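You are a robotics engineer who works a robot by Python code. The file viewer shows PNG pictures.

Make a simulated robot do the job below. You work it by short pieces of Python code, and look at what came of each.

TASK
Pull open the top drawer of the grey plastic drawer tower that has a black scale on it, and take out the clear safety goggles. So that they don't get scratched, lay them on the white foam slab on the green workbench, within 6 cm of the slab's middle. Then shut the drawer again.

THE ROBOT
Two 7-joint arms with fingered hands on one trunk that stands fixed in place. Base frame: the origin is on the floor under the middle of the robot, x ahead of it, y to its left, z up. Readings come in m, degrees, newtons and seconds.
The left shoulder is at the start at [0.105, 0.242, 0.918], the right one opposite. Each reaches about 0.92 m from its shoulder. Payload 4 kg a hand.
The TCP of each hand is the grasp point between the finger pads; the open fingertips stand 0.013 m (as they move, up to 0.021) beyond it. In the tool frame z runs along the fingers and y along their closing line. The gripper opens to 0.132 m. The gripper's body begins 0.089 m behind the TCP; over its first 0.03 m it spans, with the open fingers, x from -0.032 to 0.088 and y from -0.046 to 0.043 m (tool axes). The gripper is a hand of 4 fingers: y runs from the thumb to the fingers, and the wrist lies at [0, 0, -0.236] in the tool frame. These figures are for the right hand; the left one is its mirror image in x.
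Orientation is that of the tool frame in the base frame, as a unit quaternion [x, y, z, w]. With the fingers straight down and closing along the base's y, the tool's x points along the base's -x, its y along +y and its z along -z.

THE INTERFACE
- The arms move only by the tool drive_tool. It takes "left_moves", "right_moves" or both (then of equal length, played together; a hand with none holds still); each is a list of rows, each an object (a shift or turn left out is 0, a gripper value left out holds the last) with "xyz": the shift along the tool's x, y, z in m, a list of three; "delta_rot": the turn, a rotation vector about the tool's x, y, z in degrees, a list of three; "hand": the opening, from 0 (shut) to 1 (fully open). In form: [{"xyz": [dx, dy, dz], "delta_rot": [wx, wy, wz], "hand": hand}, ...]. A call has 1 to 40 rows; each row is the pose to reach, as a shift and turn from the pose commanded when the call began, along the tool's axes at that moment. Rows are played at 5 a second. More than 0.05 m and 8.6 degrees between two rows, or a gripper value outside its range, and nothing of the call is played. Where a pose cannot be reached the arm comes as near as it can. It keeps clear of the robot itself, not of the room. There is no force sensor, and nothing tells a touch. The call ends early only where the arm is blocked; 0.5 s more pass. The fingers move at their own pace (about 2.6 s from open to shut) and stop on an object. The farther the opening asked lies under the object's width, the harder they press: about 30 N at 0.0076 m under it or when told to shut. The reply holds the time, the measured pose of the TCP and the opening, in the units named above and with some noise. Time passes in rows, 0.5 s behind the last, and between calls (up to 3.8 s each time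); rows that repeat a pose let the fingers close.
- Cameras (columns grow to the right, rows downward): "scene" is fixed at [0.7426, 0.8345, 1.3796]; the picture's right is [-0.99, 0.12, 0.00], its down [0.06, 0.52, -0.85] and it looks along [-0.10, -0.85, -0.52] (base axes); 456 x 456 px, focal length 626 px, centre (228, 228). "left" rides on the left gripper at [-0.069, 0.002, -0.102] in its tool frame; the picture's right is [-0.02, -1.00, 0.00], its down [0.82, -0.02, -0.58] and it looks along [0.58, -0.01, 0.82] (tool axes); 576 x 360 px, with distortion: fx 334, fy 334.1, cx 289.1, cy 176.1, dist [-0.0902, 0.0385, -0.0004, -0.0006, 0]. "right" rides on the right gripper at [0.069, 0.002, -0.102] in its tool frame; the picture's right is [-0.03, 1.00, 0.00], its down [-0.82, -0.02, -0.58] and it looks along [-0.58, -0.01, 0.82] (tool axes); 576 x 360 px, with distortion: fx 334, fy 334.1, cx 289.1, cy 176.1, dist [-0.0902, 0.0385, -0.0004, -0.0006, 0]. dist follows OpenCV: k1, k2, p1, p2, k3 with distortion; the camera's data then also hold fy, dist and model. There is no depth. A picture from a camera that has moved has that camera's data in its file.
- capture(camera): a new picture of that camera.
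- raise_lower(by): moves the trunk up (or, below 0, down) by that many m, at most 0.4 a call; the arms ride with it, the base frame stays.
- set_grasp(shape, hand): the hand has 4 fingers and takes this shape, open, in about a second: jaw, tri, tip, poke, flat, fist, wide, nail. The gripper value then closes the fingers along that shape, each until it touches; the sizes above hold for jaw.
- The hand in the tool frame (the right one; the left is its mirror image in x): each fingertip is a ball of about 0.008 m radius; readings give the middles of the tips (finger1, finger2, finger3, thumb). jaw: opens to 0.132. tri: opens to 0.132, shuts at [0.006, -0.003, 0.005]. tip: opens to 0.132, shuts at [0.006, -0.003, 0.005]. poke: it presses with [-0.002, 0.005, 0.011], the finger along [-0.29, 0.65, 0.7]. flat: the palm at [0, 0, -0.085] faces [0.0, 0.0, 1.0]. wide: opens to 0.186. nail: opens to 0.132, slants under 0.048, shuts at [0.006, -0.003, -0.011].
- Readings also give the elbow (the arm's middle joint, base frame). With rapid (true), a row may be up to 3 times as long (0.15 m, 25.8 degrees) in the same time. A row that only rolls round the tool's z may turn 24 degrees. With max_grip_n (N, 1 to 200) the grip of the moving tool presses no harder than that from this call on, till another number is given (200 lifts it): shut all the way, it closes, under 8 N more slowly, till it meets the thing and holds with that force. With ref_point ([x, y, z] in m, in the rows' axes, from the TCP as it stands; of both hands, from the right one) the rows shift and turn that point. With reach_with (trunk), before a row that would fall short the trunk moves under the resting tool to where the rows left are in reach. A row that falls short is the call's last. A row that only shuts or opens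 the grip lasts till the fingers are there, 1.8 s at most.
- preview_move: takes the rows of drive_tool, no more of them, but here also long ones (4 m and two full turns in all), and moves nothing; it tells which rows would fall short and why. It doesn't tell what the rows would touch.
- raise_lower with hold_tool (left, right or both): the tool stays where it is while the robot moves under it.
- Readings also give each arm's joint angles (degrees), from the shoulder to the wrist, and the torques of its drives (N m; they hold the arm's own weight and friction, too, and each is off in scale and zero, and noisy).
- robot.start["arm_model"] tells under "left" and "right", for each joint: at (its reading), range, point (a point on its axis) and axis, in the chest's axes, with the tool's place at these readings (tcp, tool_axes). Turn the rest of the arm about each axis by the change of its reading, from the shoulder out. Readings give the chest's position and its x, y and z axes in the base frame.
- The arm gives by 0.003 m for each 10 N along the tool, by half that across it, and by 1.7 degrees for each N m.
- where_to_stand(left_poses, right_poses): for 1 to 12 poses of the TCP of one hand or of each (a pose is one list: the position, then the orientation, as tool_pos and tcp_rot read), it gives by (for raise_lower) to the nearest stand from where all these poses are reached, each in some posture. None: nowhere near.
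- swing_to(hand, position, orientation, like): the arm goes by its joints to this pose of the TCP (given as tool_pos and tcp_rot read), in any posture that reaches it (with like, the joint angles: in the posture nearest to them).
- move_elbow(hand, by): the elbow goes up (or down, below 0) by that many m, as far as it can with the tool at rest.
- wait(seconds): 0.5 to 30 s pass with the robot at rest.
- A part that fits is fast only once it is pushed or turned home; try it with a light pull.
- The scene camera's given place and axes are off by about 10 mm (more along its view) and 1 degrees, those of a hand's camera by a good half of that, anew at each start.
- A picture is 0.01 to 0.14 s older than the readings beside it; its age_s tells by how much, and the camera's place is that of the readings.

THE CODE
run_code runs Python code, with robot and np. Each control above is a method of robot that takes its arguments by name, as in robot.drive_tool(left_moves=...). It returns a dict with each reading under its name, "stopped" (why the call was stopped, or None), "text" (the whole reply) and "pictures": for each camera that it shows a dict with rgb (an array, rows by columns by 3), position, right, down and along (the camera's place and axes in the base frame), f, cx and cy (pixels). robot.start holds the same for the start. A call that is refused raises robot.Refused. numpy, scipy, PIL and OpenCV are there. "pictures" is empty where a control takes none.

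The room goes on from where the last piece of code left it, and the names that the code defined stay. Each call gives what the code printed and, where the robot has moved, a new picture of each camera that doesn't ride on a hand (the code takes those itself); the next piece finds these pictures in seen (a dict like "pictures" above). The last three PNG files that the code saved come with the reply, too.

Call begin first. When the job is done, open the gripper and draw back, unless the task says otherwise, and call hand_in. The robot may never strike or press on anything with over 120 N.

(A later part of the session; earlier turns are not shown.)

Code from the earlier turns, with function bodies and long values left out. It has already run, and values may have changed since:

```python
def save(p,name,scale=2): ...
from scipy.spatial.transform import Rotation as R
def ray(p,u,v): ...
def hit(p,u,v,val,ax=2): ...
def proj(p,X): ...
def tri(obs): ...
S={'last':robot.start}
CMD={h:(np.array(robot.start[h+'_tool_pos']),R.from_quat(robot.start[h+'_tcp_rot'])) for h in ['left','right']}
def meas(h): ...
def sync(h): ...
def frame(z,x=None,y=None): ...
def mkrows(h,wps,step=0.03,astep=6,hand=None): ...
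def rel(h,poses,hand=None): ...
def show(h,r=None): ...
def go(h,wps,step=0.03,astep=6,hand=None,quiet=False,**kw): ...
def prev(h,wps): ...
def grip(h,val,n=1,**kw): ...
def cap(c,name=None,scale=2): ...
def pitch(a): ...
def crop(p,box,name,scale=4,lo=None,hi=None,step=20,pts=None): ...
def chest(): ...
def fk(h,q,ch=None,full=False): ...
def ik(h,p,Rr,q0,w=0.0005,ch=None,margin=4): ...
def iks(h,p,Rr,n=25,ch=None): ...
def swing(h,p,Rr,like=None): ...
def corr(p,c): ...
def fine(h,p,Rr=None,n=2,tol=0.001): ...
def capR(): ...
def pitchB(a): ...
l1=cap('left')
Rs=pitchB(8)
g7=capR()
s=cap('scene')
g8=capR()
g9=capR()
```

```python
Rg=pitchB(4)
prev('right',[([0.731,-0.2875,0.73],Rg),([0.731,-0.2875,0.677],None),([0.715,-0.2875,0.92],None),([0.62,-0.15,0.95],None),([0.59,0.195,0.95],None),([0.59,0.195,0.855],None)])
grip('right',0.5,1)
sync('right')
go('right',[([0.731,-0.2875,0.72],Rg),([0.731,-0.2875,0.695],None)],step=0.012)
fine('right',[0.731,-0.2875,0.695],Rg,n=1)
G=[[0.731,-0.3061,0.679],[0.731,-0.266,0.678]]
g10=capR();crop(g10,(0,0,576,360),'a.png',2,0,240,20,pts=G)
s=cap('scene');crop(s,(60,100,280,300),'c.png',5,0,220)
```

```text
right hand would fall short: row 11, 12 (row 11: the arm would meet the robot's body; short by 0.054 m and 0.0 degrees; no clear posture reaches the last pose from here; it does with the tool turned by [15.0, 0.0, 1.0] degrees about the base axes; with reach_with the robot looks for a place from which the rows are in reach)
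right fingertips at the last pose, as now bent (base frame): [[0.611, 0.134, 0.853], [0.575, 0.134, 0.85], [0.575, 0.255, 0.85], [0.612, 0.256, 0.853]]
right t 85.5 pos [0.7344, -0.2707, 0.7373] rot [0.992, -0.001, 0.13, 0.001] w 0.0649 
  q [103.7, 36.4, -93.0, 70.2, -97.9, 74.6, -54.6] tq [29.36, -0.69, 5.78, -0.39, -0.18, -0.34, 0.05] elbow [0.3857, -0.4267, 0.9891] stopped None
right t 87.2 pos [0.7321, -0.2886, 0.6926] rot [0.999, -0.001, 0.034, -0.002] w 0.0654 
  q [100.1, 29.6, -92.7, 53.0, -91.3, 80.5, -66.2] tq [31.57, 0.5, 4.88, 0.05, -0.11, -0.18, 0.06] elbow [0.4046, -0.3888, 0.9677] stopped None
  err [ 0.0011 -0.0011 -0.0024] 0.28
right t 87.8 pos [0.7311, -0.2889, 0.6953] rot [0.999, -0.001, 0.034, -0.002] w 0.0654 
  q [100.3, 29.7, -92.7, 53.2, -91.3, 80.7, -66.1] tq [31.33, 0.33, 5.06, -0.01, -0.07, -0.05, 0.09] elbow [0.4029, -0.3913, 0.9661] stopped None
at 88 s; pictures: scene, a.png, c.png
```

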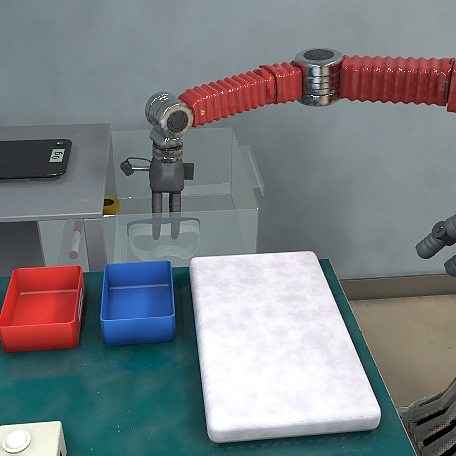

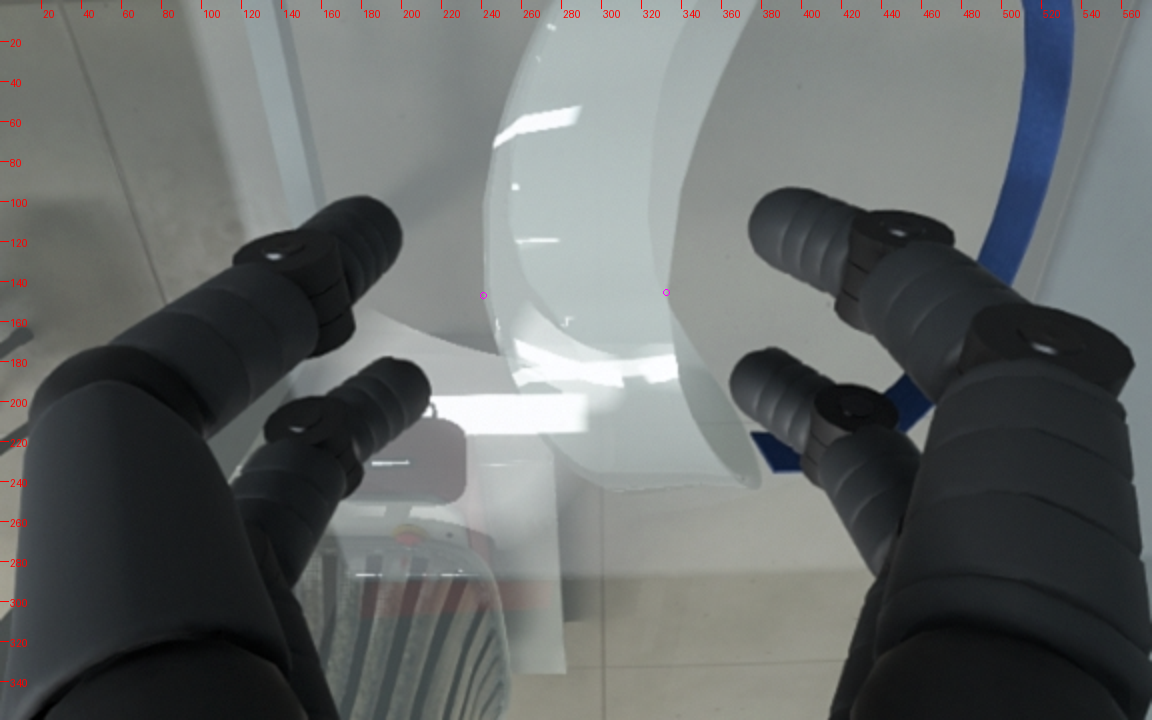

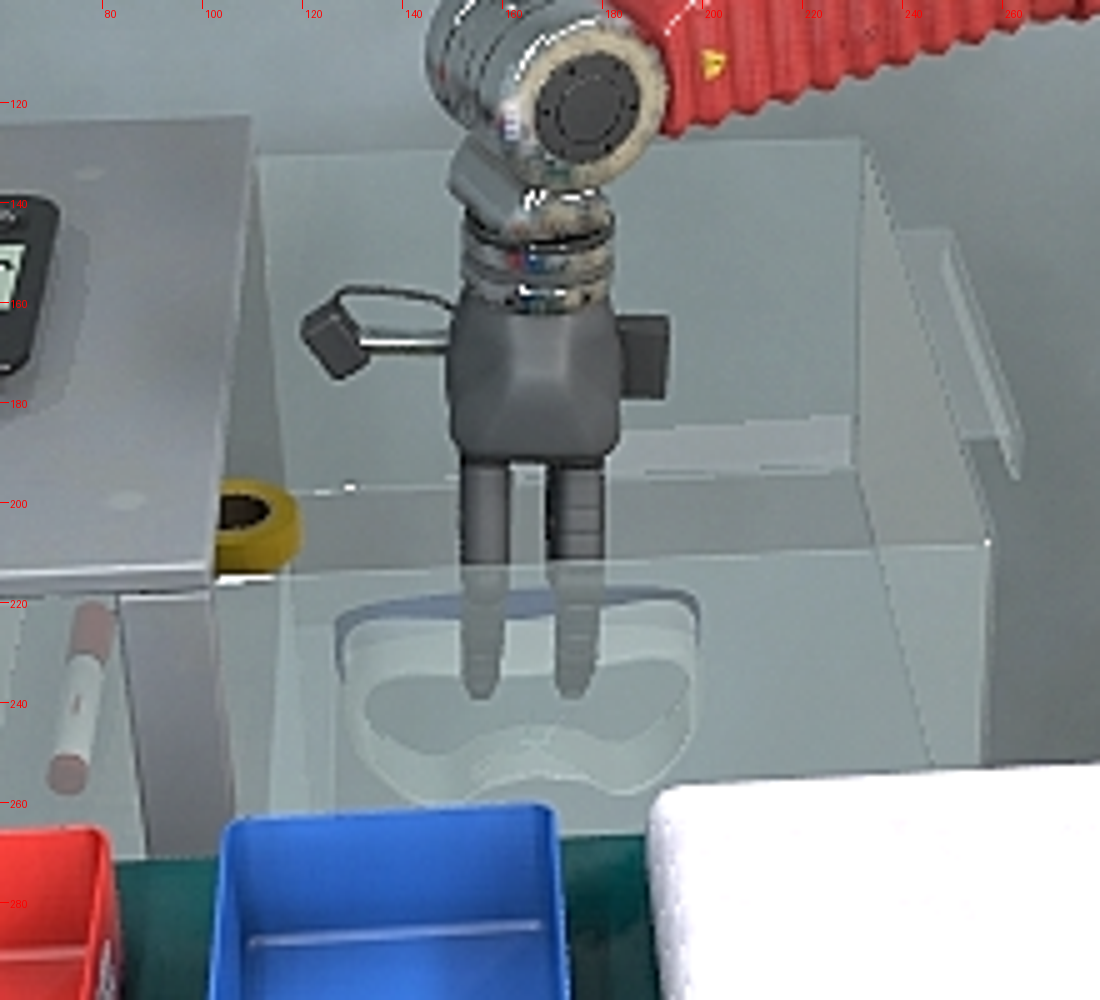

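```python
def yawed(a,Rr): return R.from_euler('z',a,degrees=True)*Rr
C=np.array([0.59,0.155])
for a in (0,45,90,135,180,-45,-90,-135,-179):
    off=0.04*np.array([-np.sin(np.radians(a)),np.cos(np.radians(a))]); xy=C+off
    Rr=yawed(a,Rg)
    wps=[([0.715,-0.2875,0.92],Rg),([0.62,-0.15,0.93],yawed(a/2,Rg)),([0.6,-0.05,0.92],Rr),([*xy,0.90],Rr),([*xy,0.855],Rr)]
    poses=mkrows('right',wps,0.07,20)
    t=robot.preview_move(right_moves=rel('right',poses))['text'].split('\n')[0]
    print(a,xy,len(poses),t,'|',robot.where_to_stand(right_poses=[[*xy,z]+Rr.as_quat().tolist() for z in (0.855,0.92)])['text'])
```

```text
0 [0.59  0.195] 14 right hand would fall short: row 13, 14 (row 13: the arm would meet the robot's body; short by 0.035 m and 0.0 degrees; no clear posture reaches the last pose from here; it does with the tool turned by [15.0, 0.0, 1.0] degrees about the base axes; with reach_with the robot looks for a place from which the rows are in reach) | by: None
45 [0.5617 0.1833] 14 every row is in reach | by: 0.0
90 [0.55  0.155] 15 every row is in reach | by: 0.0
135 [0.5617 0.1267] 16 every row is in reach | by: 0.0
180 [0.59  0.115] 18 right hand would fall short: row 12, 13, 14 (row 12: joint 6, 7 at its end (1 is at the shoulder); short by 0.005 m and 5.0 degrees; another posture of the arm reaches the last pose; with reach_with the robot looks for a place from which the rows are in reach) | by: None
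-45 [0.6183 0.1833] 14 right hand would fall short: row 13, 14 (row 13: the arm would meet the robot's body; short by 0.056 m and 0.0 degrees; no clear posture reaches the last pose from here; it does with the tool turned by [11.0, -11.0, 1.0] degrees about the base axes; with reach_with the robot looks for a place from which the rows are in reach) | by: None
-90 [0.63  0.155] 14 right hand would fall short: row 13, 14 (row 13: the arm would meet the robot's body; short by 0.051 m and 0.0 degrees; no clear posture reaches the last pose from here; it does with the tool turned by [11.0, -11.0, 1.0] degrees about the base axes; with reach_with the robot looks for a place from which the rows are in reach) | by: None
-135 [0.6183 0.1267] 16 right hand would fall short: row 15, 16 (row 15: the arm would meet the robot's body; short by 0.022 m and 0.0 degrees; no clear posture reaches the last pose from here; it does with the tool turned by [11.0, -11.0, 0.0] degrees about the base axes; with reach_with the robot looks for a place from which the rows are in reach) | by: None
-179 [0.5907 0.115 ] 18 every row is in reach | by: None
at 88 s; pictures: scene
```

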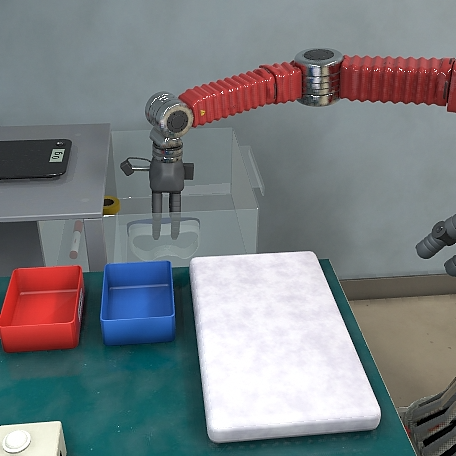

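```python
go('right',[([0.731,-0.2875,0.678],Rg)],step=0.006)
fine('right',[0.731,-0.2875,0.6778],Rg,n=1,tol=0.0012)
r=grip('right',0.0,2,max_grip_n=10);print(r['right_fingertips'])
zg=meas('right')[0].copy()
ga=capR();crop(ga,(0,0,576,360),'a.png',2,0,240,20)
go('right',[(CMD['right'][0]+[0,0,0.024],None)],step=0.006);print(S['last']['right_fingertips'])
gb=capR();crop(gb,(0,0,576,360),'b.png',2,0,240,20)
s=cap('scene');crop(s,(60,100,280,300),'c.png',5,0,220)
```

```text
right t 88.9 pos [0.7314, -0.2876, 0.6784] rot [0.999, 0.002, 0.035, 0.002] w 0.0654 
  q [99.0, 29.3, -93.2, 53.1, -92.1, 79.2, -66.0] tq [30.31, 0.06, 5.01, -0.36, -0.02, -0.07, 0.0] elbow [0.4033, -0.3883, 0.9596] stopped None
  err [ 0.0004 -0.0001  0.0004] 0.32
right t 88.9 pos [0.7314, -0.2876, 0.6784] rot [0.999, 0.002, 0.035, 0.002] w 0.0654 
  q [99.0, 29.3, -93.2, 53.1, -92.1, 79.2, -66.0] tq [30.31, 0.06, 5.01, -0.36, -0.02, -0.07, 0.0] elbow [0.4033, -0.3883, 0.9596] stopped None
right t 90.6 pos [0.7314, -0.2876, 0.6781] rot [0.999, 0.002, 0.035, 0.002] w 0.04 
  q [99.0, 29.3, -93.2, 53.1, -92.1, 79.2, -66.0] tq [31.29, -0.34, 5.12, -0.43, -0.08, -0.16, 0.06] elbow [0.406, -0.3874, 0.96] stopped None
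[[0.0183, 0.0287, 0.0049], [-0.0179, 0.0296, 0.0047], [-0.0174, -0.0273, 0.0054], [0.0195, -0.0269, 0.0047]]
right t 92.0 pos [0.7312, -0.2865, 0.7041] rot [0.999, 0.002, 0.035, 0.002] w 0.04 
  q [101.0, 29.7, -92.6, 53.9, -91.7, 81.5, -65.7] tq [31.95, -0.79, 5.21, -0.38, -0.02, -0.1, -0.01] elbow [0.4045, -0.3914, 0.9688] stopped None
  err [-0.0002  0.0011  0.0017] 0.0
[[0.0183, 0.0287, 0.0049], [-0.0179, 0.0296, 0.0047], [-0.0174, -0.0273, 0.0054], [0.0195, -0.0269, 0.0047]]
at 92 s; pictures: scene, a.png, b.png, c.png
```

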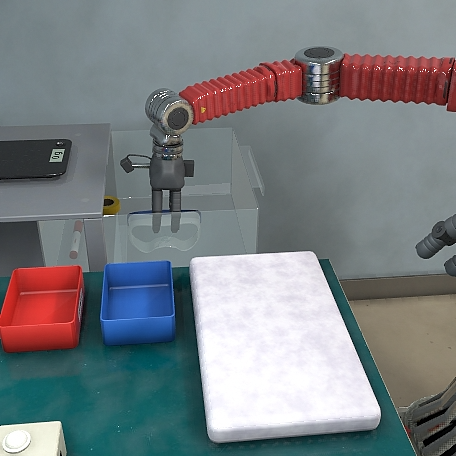

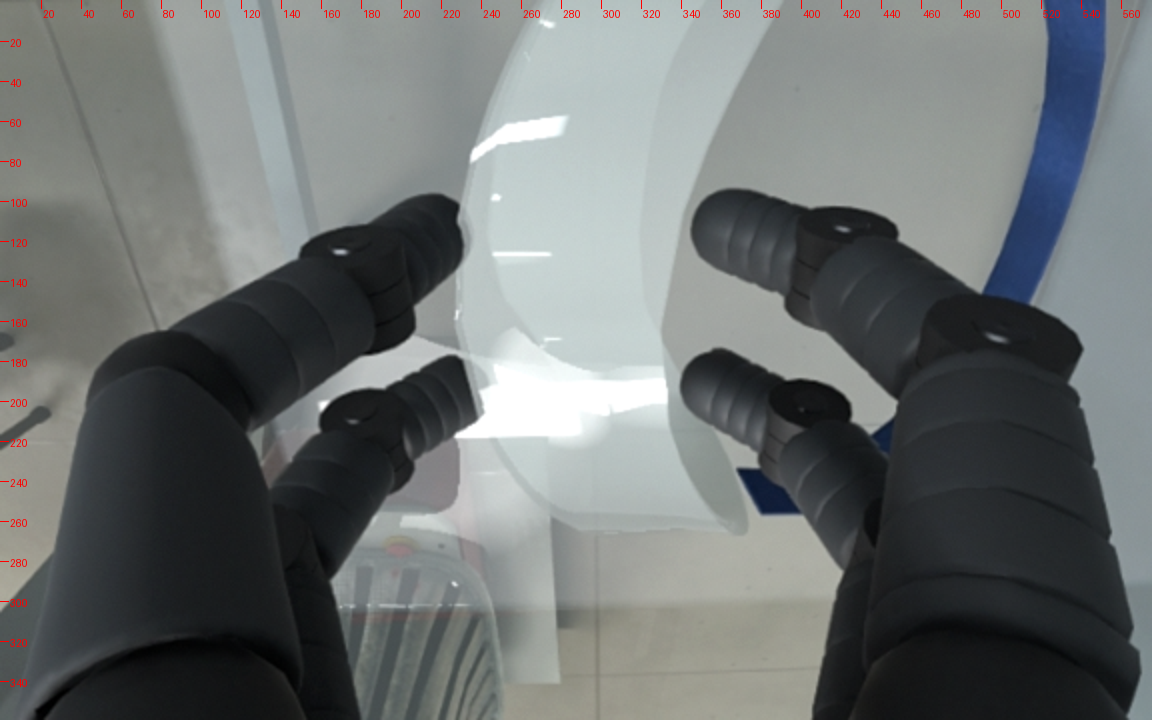

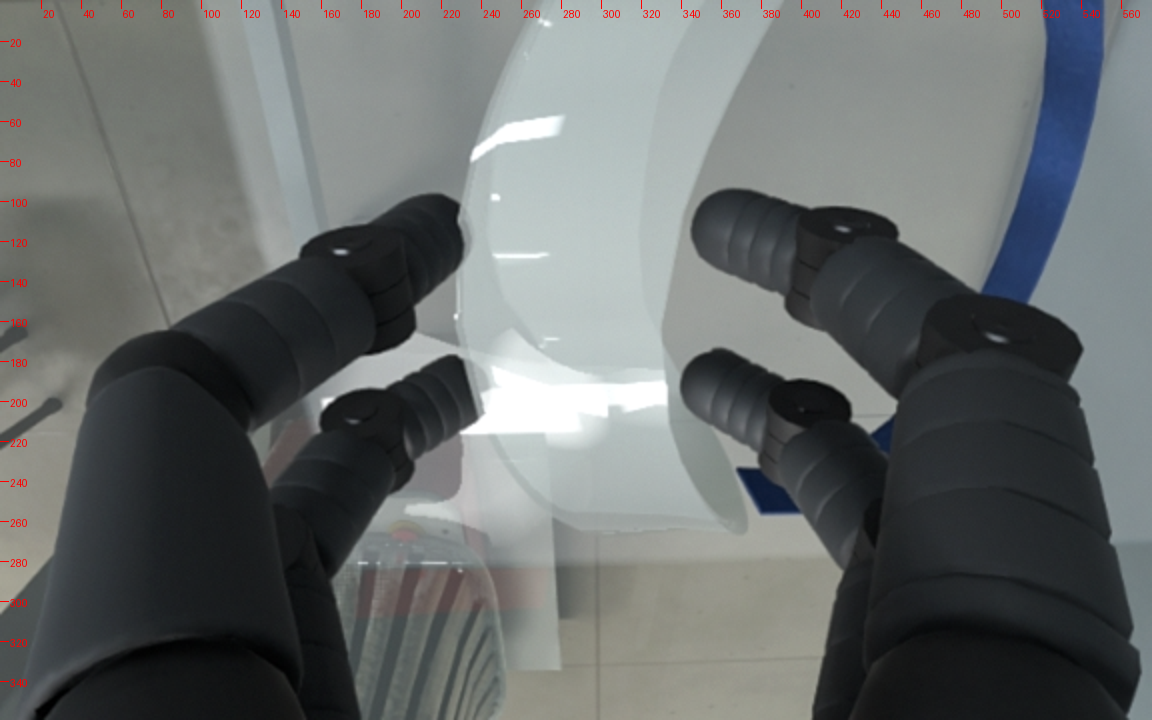

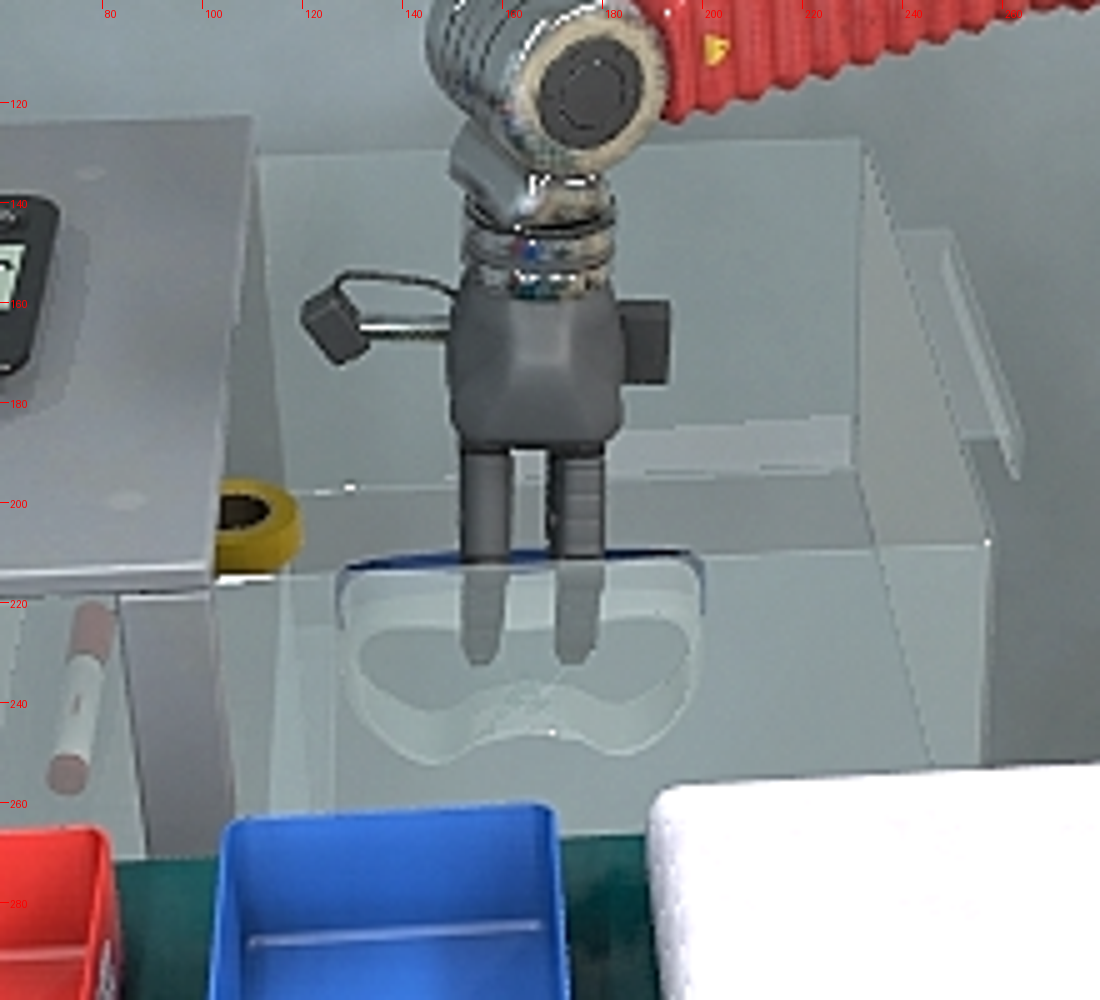

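```python
go('right',[([0.712,-0.2875,0.75],Rg),([0.70,-0.2875,0.92],Rg)],step=0.012)
gc=capR();crop(gc,(0,0,576,360),'a.png',2,0,240,20)
Rp=yawed(90,Rg)
prev('right',[([0.62,-0.15,0.93],yawed(45,Rg)),([0.57,-0.03,0.93],Rp),([0.54,0.155,0.92],Rp),([0.54,0.155,0.85],Rp)])
```

```text
right t 96.3 pos [0.6987, -0.2856, 0.9218] rot [0.999, 0.002, 0.035, 0.002] w 0.04 
  q [119.6, 32.1, -89.0, 58.8, -85.5, 101.2, -63.0] tq [29.96, -3.02, 5.24, -1.26, -0.09, -0.1, 0.01] elbow [0.3888, -0.4042, 1.0742] stopped None
  err [-0.0013  0.0019  0.0018] 0.32
every row is in reach
right fingertips at the last pose, as now bent (base frame): [[0.569, 0.175, 0.846], [0.569, 0.139, 0.844], [0.513, 0.139, 0.844], [0.513, 0.176, 0.846]]
at 96 s; pictures: scene, a.png
```

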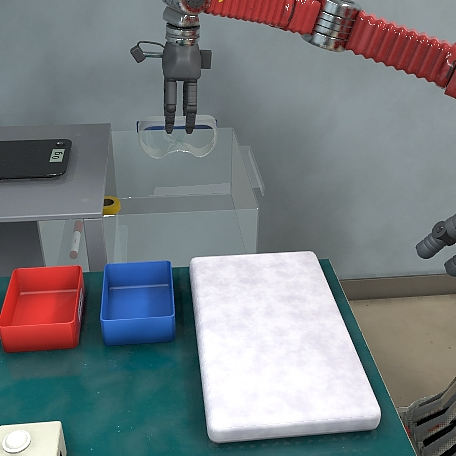

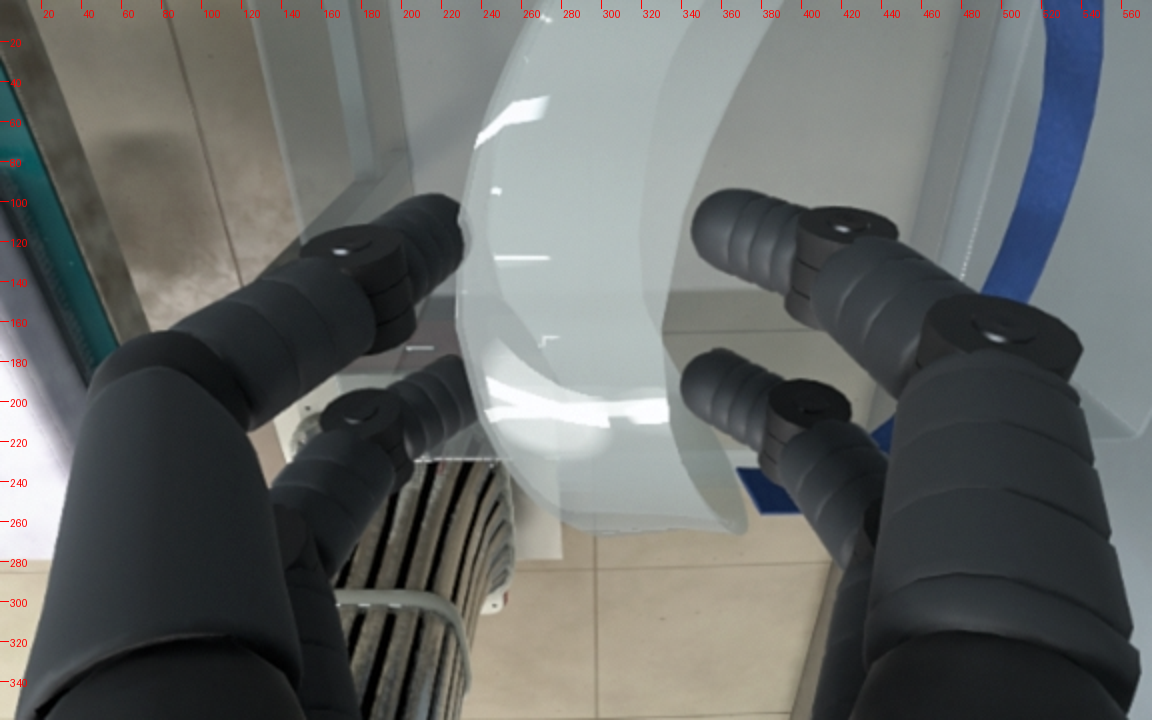

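```python
go('right',[([0.62,-0.15,0.93],yawed(45,Rg)),([0.57,-0.03,0.93],Rp)],step=0.018,astep=4)
go('right',[([0.56,0.05,0.93],Rp)],step=0.018)
s1=capR();crop(s1,(0,0,576,360),'a.png',2,0,255,20)
go('right',[([0.54,0.155,0.92],Rp)],step=0.018)
s2=capR();crop(s2,(0,0,576,360),'b.png',2,0,255,20)
l2=cap('left');crop(l2,(0,0,576,360),'c.png',2,0,255,20)
```

```text
right t 102.5 pos [0.5681, -0.0275, 0.9299] rot [0.706, 0.707, 0.025, -0.023] w 0.04 
  q [116.7, 17.8, -80.1, 82.4, -77.8, 101.4, -112.5] tq [27.81, -0.49, 6.09, -1.38, -0.06, -0.18, 0.07] elbow [0.4161, -0.3199, 1.0777] stopped None
  err [-0.0019  0.0025 -0.0001] 0.21
right t 104.6 pos [0.5596, 0.0507, 0.9304] rot [0.706, 0.707, 0.025, -0.023] w 0.04 
  q [117.3, 6.7, -80.3, 74.7, -78.4, 100.4, -109.2] tq [27.57, 1.58, 5.86, -1.16, -0.09, -0.28, 0.03] elbow [0.4225, -0.252, 1.0808] stopped None
  err [-0.0004  0.0007  0.0004] 0.21
right t 106.3 pos [0.5391, 0.1545, 0.922] rot [0.706, 0.707, 0.025, -0.024] w 0.0398 
  q [118.1, -9.4, -81.0, 60.8, -79.6, 98.7, -107.4] tq [26.38, 2.73, 5.35, -1.06, -0.1, -0.32, 0.09] elbow [0.415, -0.1534, 1.085] stopped None
  err [-0.0009 -0.0005  0.002 ] 0.12
at 106 s; pictures: scene, a.png, b.png, c.png
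```

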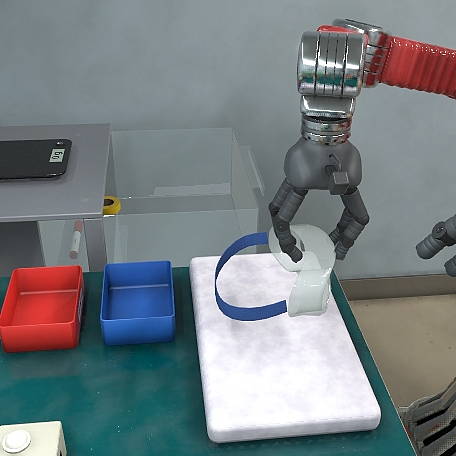

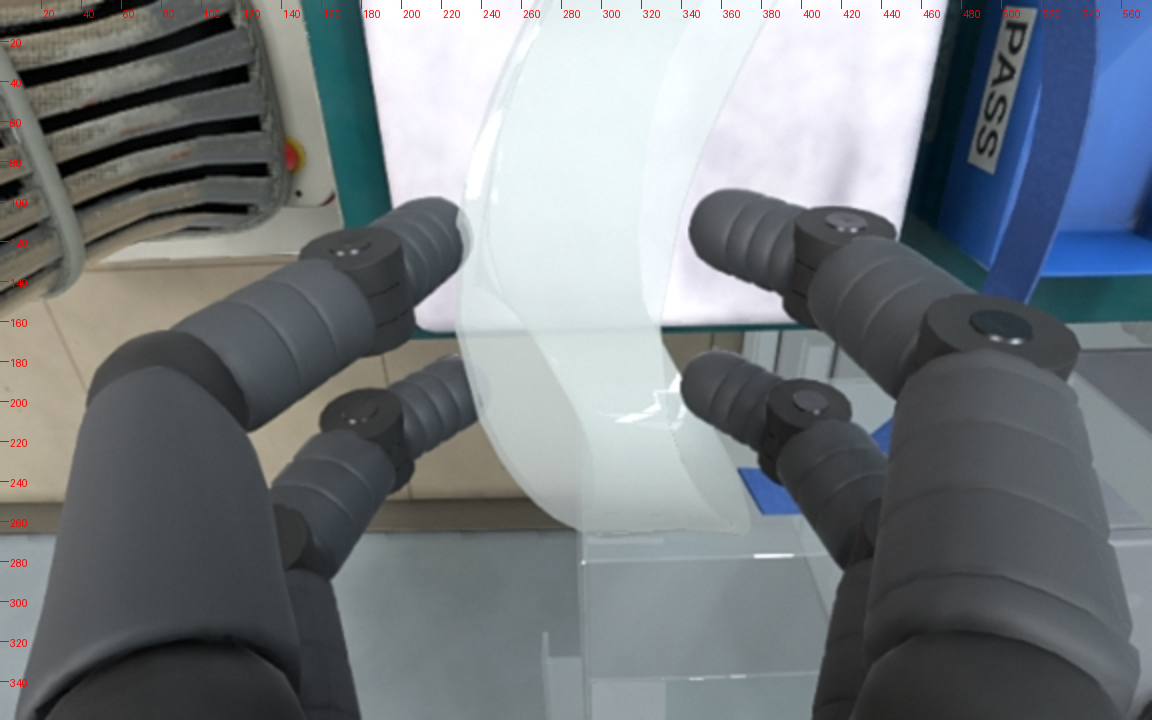

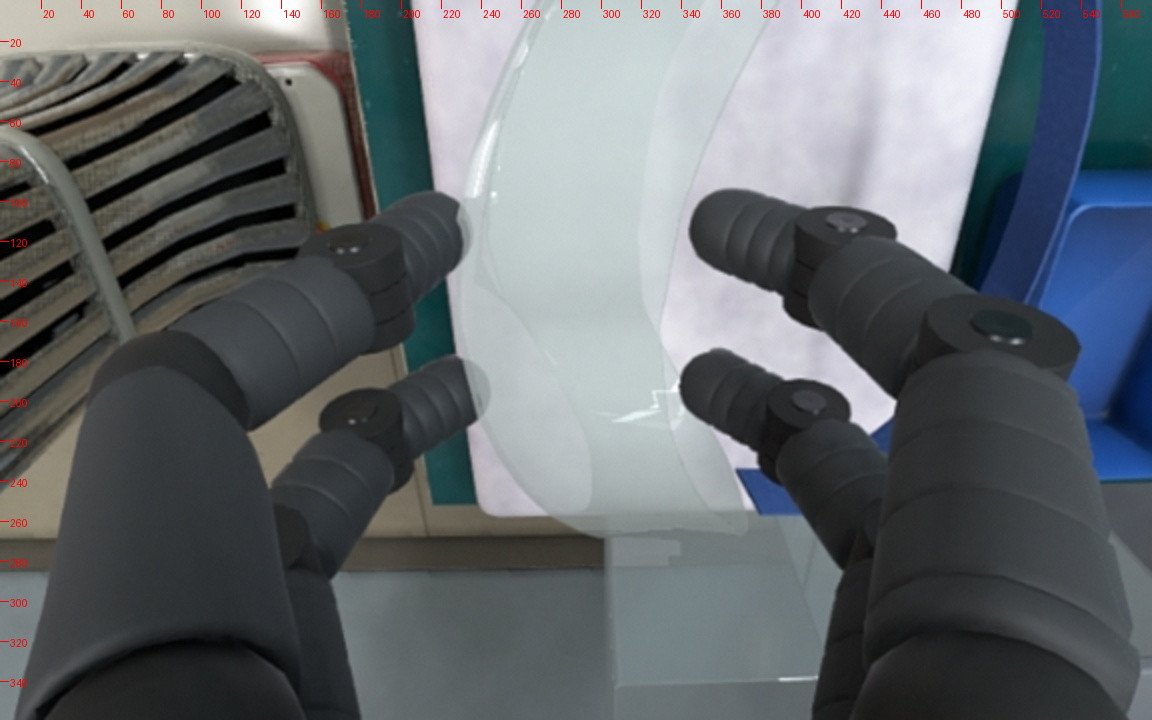

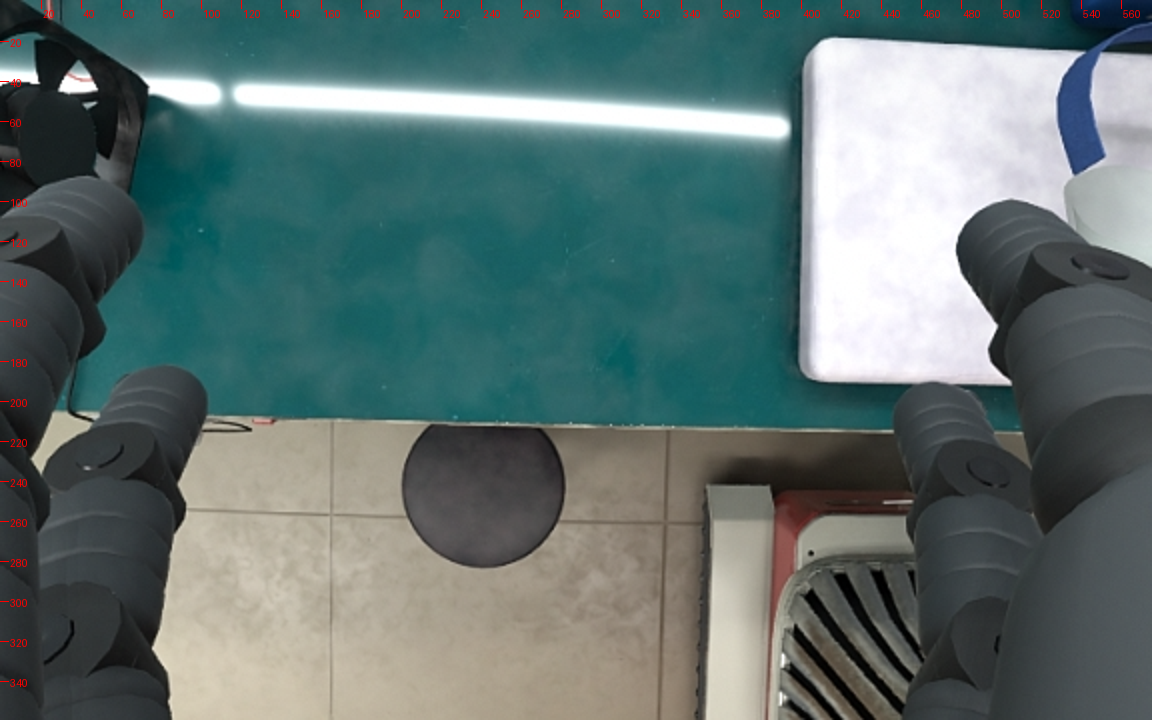

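```python
def edge_v(p,u,v0,v1):
    a=p['rgb'][v0:v1,u-1:u+2].astype(float).mean((1,2)); g=np.abs(np.diff(a)); i=g.argmax(); w=g[max(i-1,0):i+2]; return v0+0.5+(w*np.arange(max(i-1,0),i+2)[:len(w)]).sum()/w.sum()
def edge_u(p,v,u0,u1):
    a=p['rgb'][v-1:v+2,u0:u1].astype(float).mean((0,2)); g=np.abs(np.diff(a)); i=g.argmax(); w=g[max(i-1,0):i+2]; return u0+0.5+(w*np.arange(max(i-1,0),i+2)[:len(w)]).sum()/w.sum()
e1=edge_v(s1,221,158,168);e2=edge_v(s2,251,250,263);print(e1,e2)
for z in (0.77,0.78,0.79,0.80):
    print(z,'-y edge',hit(s1,221,e1,z)[1].round(4),hit(s2,251,e2,z)[1].round(4),
     'front',[hit(p,edge_u(p,v,a,b),v,z)[0].round(4) for p,v,a,b in [(s1,20,175,200),(s2,20,195,220)]],hit(gc,5,150,z)[0].round(3),
     'back',[hit(p,edge_u(p,v,a,b),v,z)[0].round(4) for p,v,a,b in [(s1,20,455,480),(s2,20,490,515)]])
print('corner',tri([(s1,206.5,166),(s2,240,258)]))
print('bench edge', [ (z,hit(s1,221,edge_v(s1,221,167,174),z)[1].round(4),hit(s2,225,edge_v(s2,225,246,258),z)[1].round(4)) for z in (0.75,0.76,0.77)])
print('left cam',tri([(l1,154,130),(l2,407,17.5)]),tri([(l1,152,283),(l2,404,191)]))
```

```text
165.51780415430267 257.72925457102673
0.77 -y edge -0.0347 -0.0417 front [np.float64(0.4803), np.float64(0.4823)] 0.638 back [np.float64(0.7017), np.float64(0.7054)]
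0.78 -y edge -0.0293 -0.032 front [np.float64(0.4832), np.float64(0.4845)] 0.643 back [np.float64(0.6966), np.float64(0.6993)]
0.79 -y edge -0.0239 -0.0222 front [np.float64(0.4861), np.float64(0.4867)] 0.648 back [np.float64(0.6915), np.float64(0.6932)]
0.8 -y edge -0.0185 -0.0125 front [np.float64(0.489), np.float64(0.4889)] 0.652 back [np.float64(0.6864), np.float64(0.687)]
corner (array([ 0.4857, -0.0255,  0.787 ]), [0.0004, 0.0004])
bench edge [(0.75, np.float64(-0.0493), np.float64(-0.0514)), (0.76, np.float64(-0.0438), np.float64(-0.042)), (0.77, np.float64(-0.0383), np.float64(-0.0326))]
left cam (array([0.6924, 0.3355, 0.7944]), [0.0002, 0.0002]) (array([0.478 , 0.3362, 0.7927]), [0.0003, 0.0003])
at 106 s; pictures: none, as the robot has not moved
```

```python
sync('right')
go('right',[([0.543,0.156,0.875],Rp)],step=0.008)
fine('right',[0.543,0.156,0.872],Rp,n=1)
def strap_u(p):
    a=p['rgb'][30:50,490:570].astype(float); m=((a[...,2]-a[...,0])>35)&(a[...,1]<110)
    b=p['rgb'][225:265,360:392].astype(float); m2=((b[...,2]-b[...,0])>35)
    return round(490+np.nonzero(m)[1].mean(),2), round(225+np.nonzero(m2)[0].mean(),2), round(360+np.nonzero(m2)[1].mean(),2)
print(strap_u(capR()))
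for z in (0.868,0.865,0.8625):
    go('right',[([0.543,0.156,z],Rp)],quiet=True); r=S['last']
    p=capR(); print(z,r['right_tool_pos'],r['right_joint torques'],r['right_grip_width'],strap_u(p))
crop(p,(0,0,576,360),'a.png',2,0,255,20)
s=cap('scene');crop(s,(180,200,400,400),'c.png',5,0,255)
```

```text
right t 108.1 pos [0.5449, 0.1555, 0.872] rot [0.706, 0.707, 0.025, -0.023] w 0.0397 
  q [113.7, -8.4, -83.7, 63.8, -82.2, 94.8, -106.5] tq [27.01, 1.45, 5.46, -0.8, -0.08, -0.26, 0.07] elbow [0.421, -0.1611, 1.0553] stopped None
  err [ 0.0019 -0.0005 -0.003 ] 0.21
right t 108.6 pos [0.5412, 0.158, 0.8719] rot [0.706, 0.707, 0.025, -0.023] w 0.0397 
  q [113.7, -8.6, -83.6, 64.1, -82.2, 94.8, -106.2] tq [28.03, 2.41, 5.66, -0.87, -0.04, -0.25, 0.07] elbow [0.4215, -0.1571, 1.0562] stopped None
(np.float64(544.95), np.float64(245.66), np.float64(381.18))
0.868 [0.5435, 0.1553, 0.8686] [27.24, 2.02, 5.61, -0.64, -0.09, -0.24, 0.05] 0.0397 (np.float64(545.0), np.float64(245.52), np.float64(380.99))
0.865 [0.5431, 0.1566, 0.8666] [27.3, 2.1, 5.54, -0.93, -0.05, -0.24, 0.05] 0.0397 (np.float64(544.4), np.float64(245.73), np.float64(381.23))
0.8625 [0.5438, 0.1563, 0.8631] [26.95, 1.81, 5.54, -0.91, -0.08, -0.27, 0.08] 0.0397 (np.float64(544.58), np.float64(245.8), np.float64(381.25))
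at 111 s; pictures: scene, a.png, c.png
```

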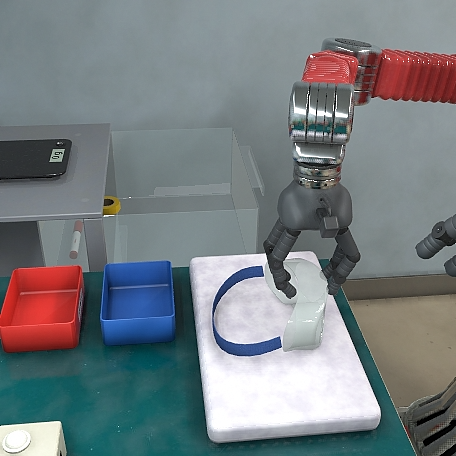

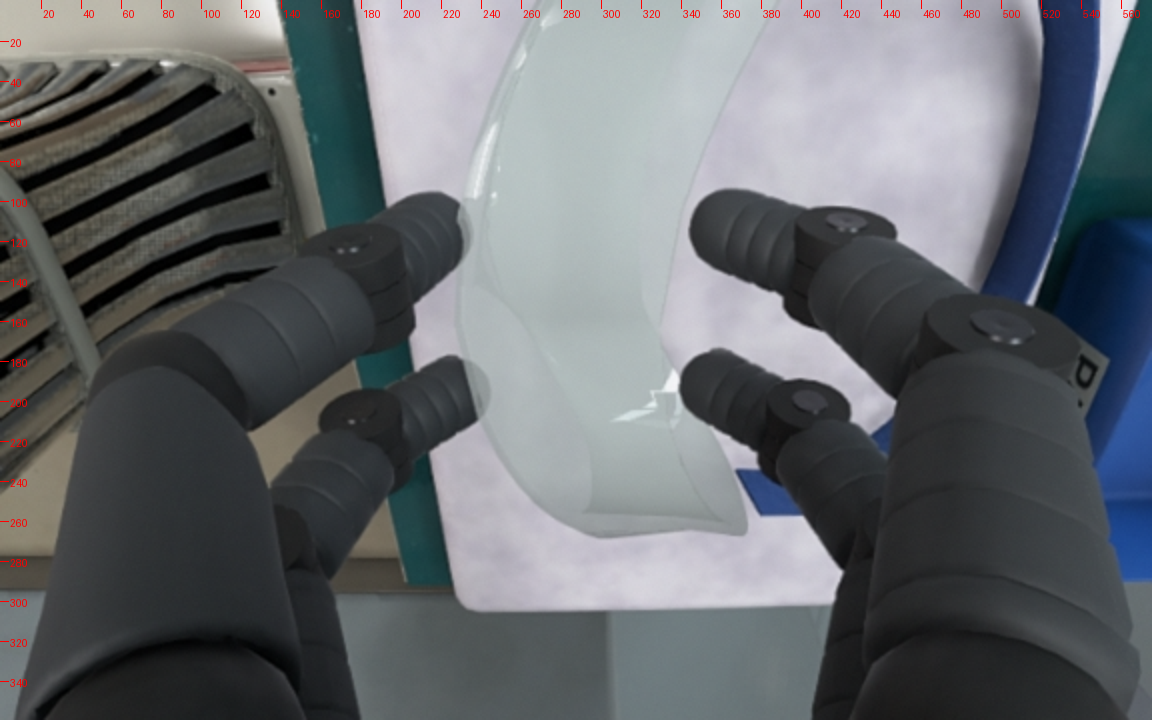

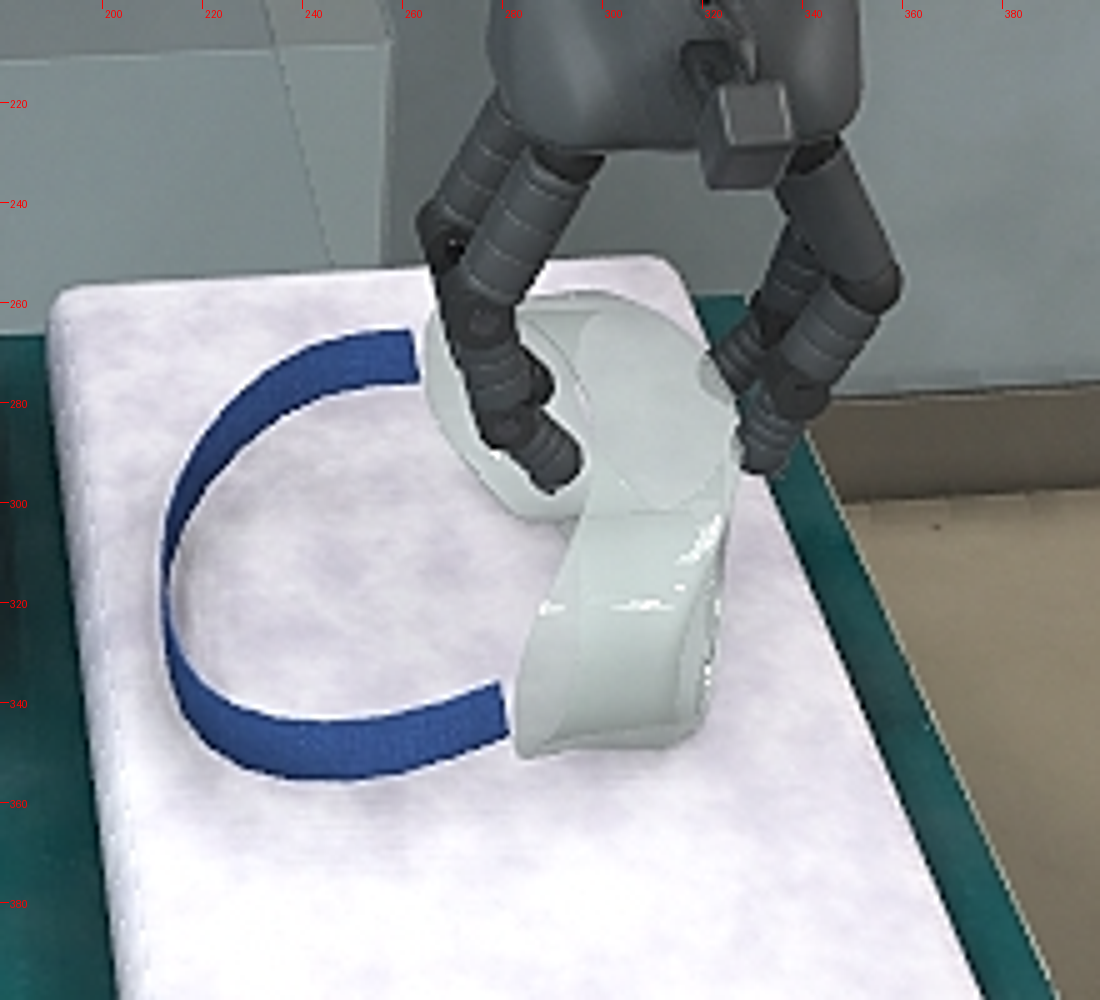

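```python
for z in (0.861,0.8595,0.858,0.8565):
    go('right',[([0.543,0.156,z],Rp)],quiet=True); r=S['last']
    p=capR(); su=strap_u(p); tq=r['right_joint torques']; print(z,r['right_tool_pos'],tq,r['right_grip_width'],su)
    if tq[0]<25 or abs(su[0]-544.7)>1.5 or abs(su[1]-245.7)>1.2: print('contact');break
crop(p,(0,0,576,360),'a.png',2,0,255,20)
```

```text
0.861 [0.5425, 0.1553, 0.8632] [26.8, 1.97, 5.56, -0.66, -0.03, -0.23, 0.08] 0.0397 (np.float64(544.81), np.float64(246.14), np.float64(381.39))
0.8595 [0.5427, 0.1558, 0.8617] [26.8, 1.76, 5.31, -0.6, -0.06, -0.26, 0.09] 0.0397 (np.float64(545.72), np.float64(246.61), np.float64(381.67))
0.858 [0.543, 0.1567, 0.8609] [25.43, 1.77, 5.13, -0.49, 0.0, -0.19, 0.07] 0.0401 (np.float64(546.43), np.float64(246.58), np.float64(381.65))
contact
at 112 s; pictures: scene, a.png
```

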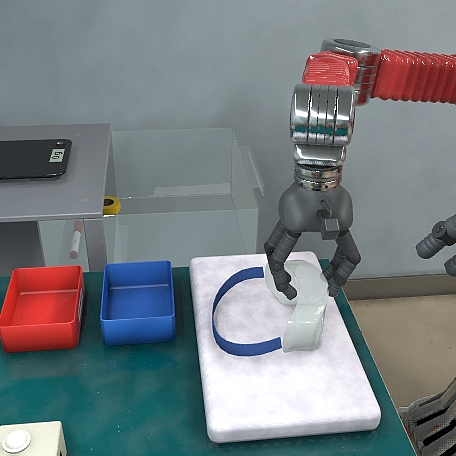

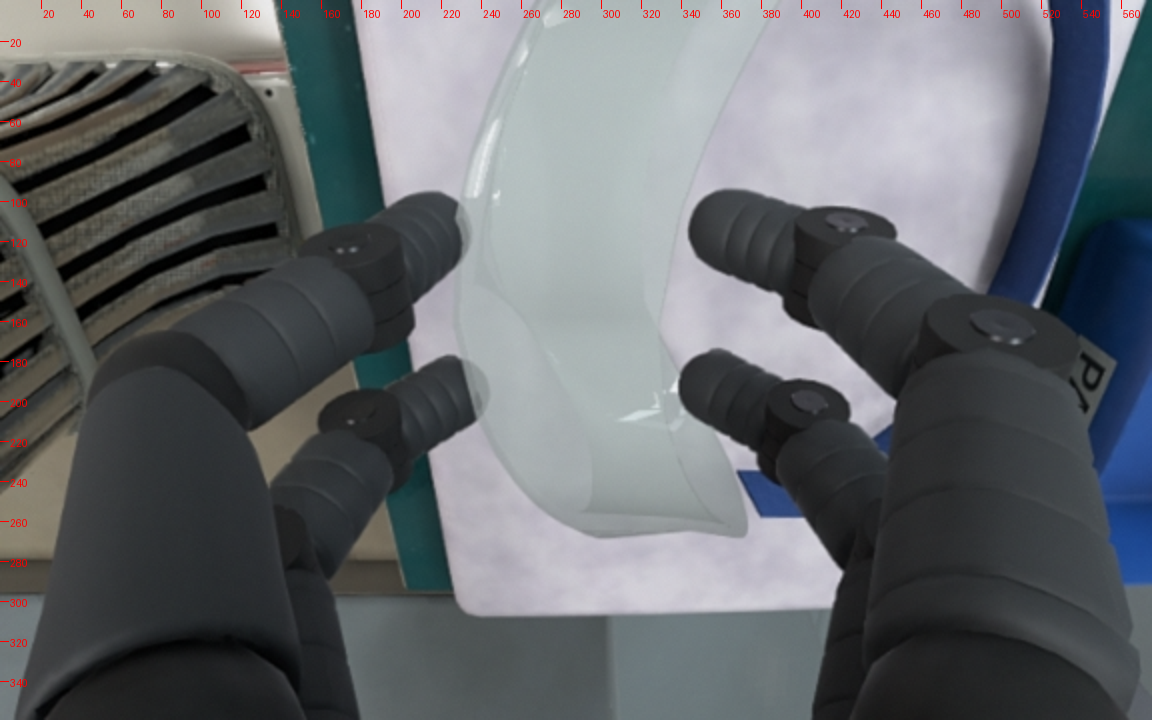

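```python
grip('right',0.6,2)
go('right',[([0.543,0.156,0.885],Rp)],step=0.008)
go('right',[([0.543,0.156,0.94],Rp)],step=0.015)
s3=capR();crop(s3,(0,0,576,360),'a.png',2,0,255,20)
go('right',[([0.57,-0.03,0.95],Rp),([0.58,-0.30,0.96],yawed(20,pitchB(20)))],step=0.03)
s=cap('scene');crop(s,(180,220,400,450),'c.png',5,0,255)
```

```text
right t 113.8 pos [0.5416, 0.1569, 0.8592] rot [0.707, 0.706, 0.023, -0.028] w 0.0778 
  q [112.5, -8.2, -84.2, 64.5, -82.5, 94.0, -106.2] tq [27.19, 1.27, 5.51, -0.86, -0.01, -0.17, 0.04] elbow [0.4226, -0.1611, 1.0471] stopped None
right t 115.1 pos [0.542, 0.157, 0.8865] rot [0.707, 0.707, 0.023, -0.028] w 0.0778 
  q [114.8, -9.0, -82.7, 62.3, -81.2, 96.2, -107.1] tq [27.07, 2.18, 5.3, -0.76, 0.01, -0.12, 0.07] elbow [0.4181, -0.1579, 1.0667] stopped None
  err [-0.001   0.001   0.0015] 0.43
right t 116.3 pos [0.5435, 0.1561, 0.9432] rot [0.707, 0.706, 0.023, -0.028] w 0.0777 
  q [119.8, -10.8, -79.7, 56.5, -78.7, 100.8, -109.6] tq [26.75, 2.43, 5.01, -1.59, 0.05, -0.06, 0.0] elbow [0.406, -0.1452, 1.0901] stopped None
  err [0.0005 0.0001 0.0032] 0.43
right t 120.5 pos [0.5808, -0.3014, 0.9584] rot [0.971, 0.167, 0.169, -0.031] w 0.0777 
  q [122.0, 59.4, -82.8, 103.1, -83.7, 92.1, -64.3] tq [20.84, -4.41, 5.79, -1.51, -0.24, -0.34, 0.06] elbow [0.2743, -0.5317, 1.0632] stopped None
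  err [ 0.0008 -0.0014 -0.0016] 0.54
at 120 s; pictures: scene, a.png, c.png
```

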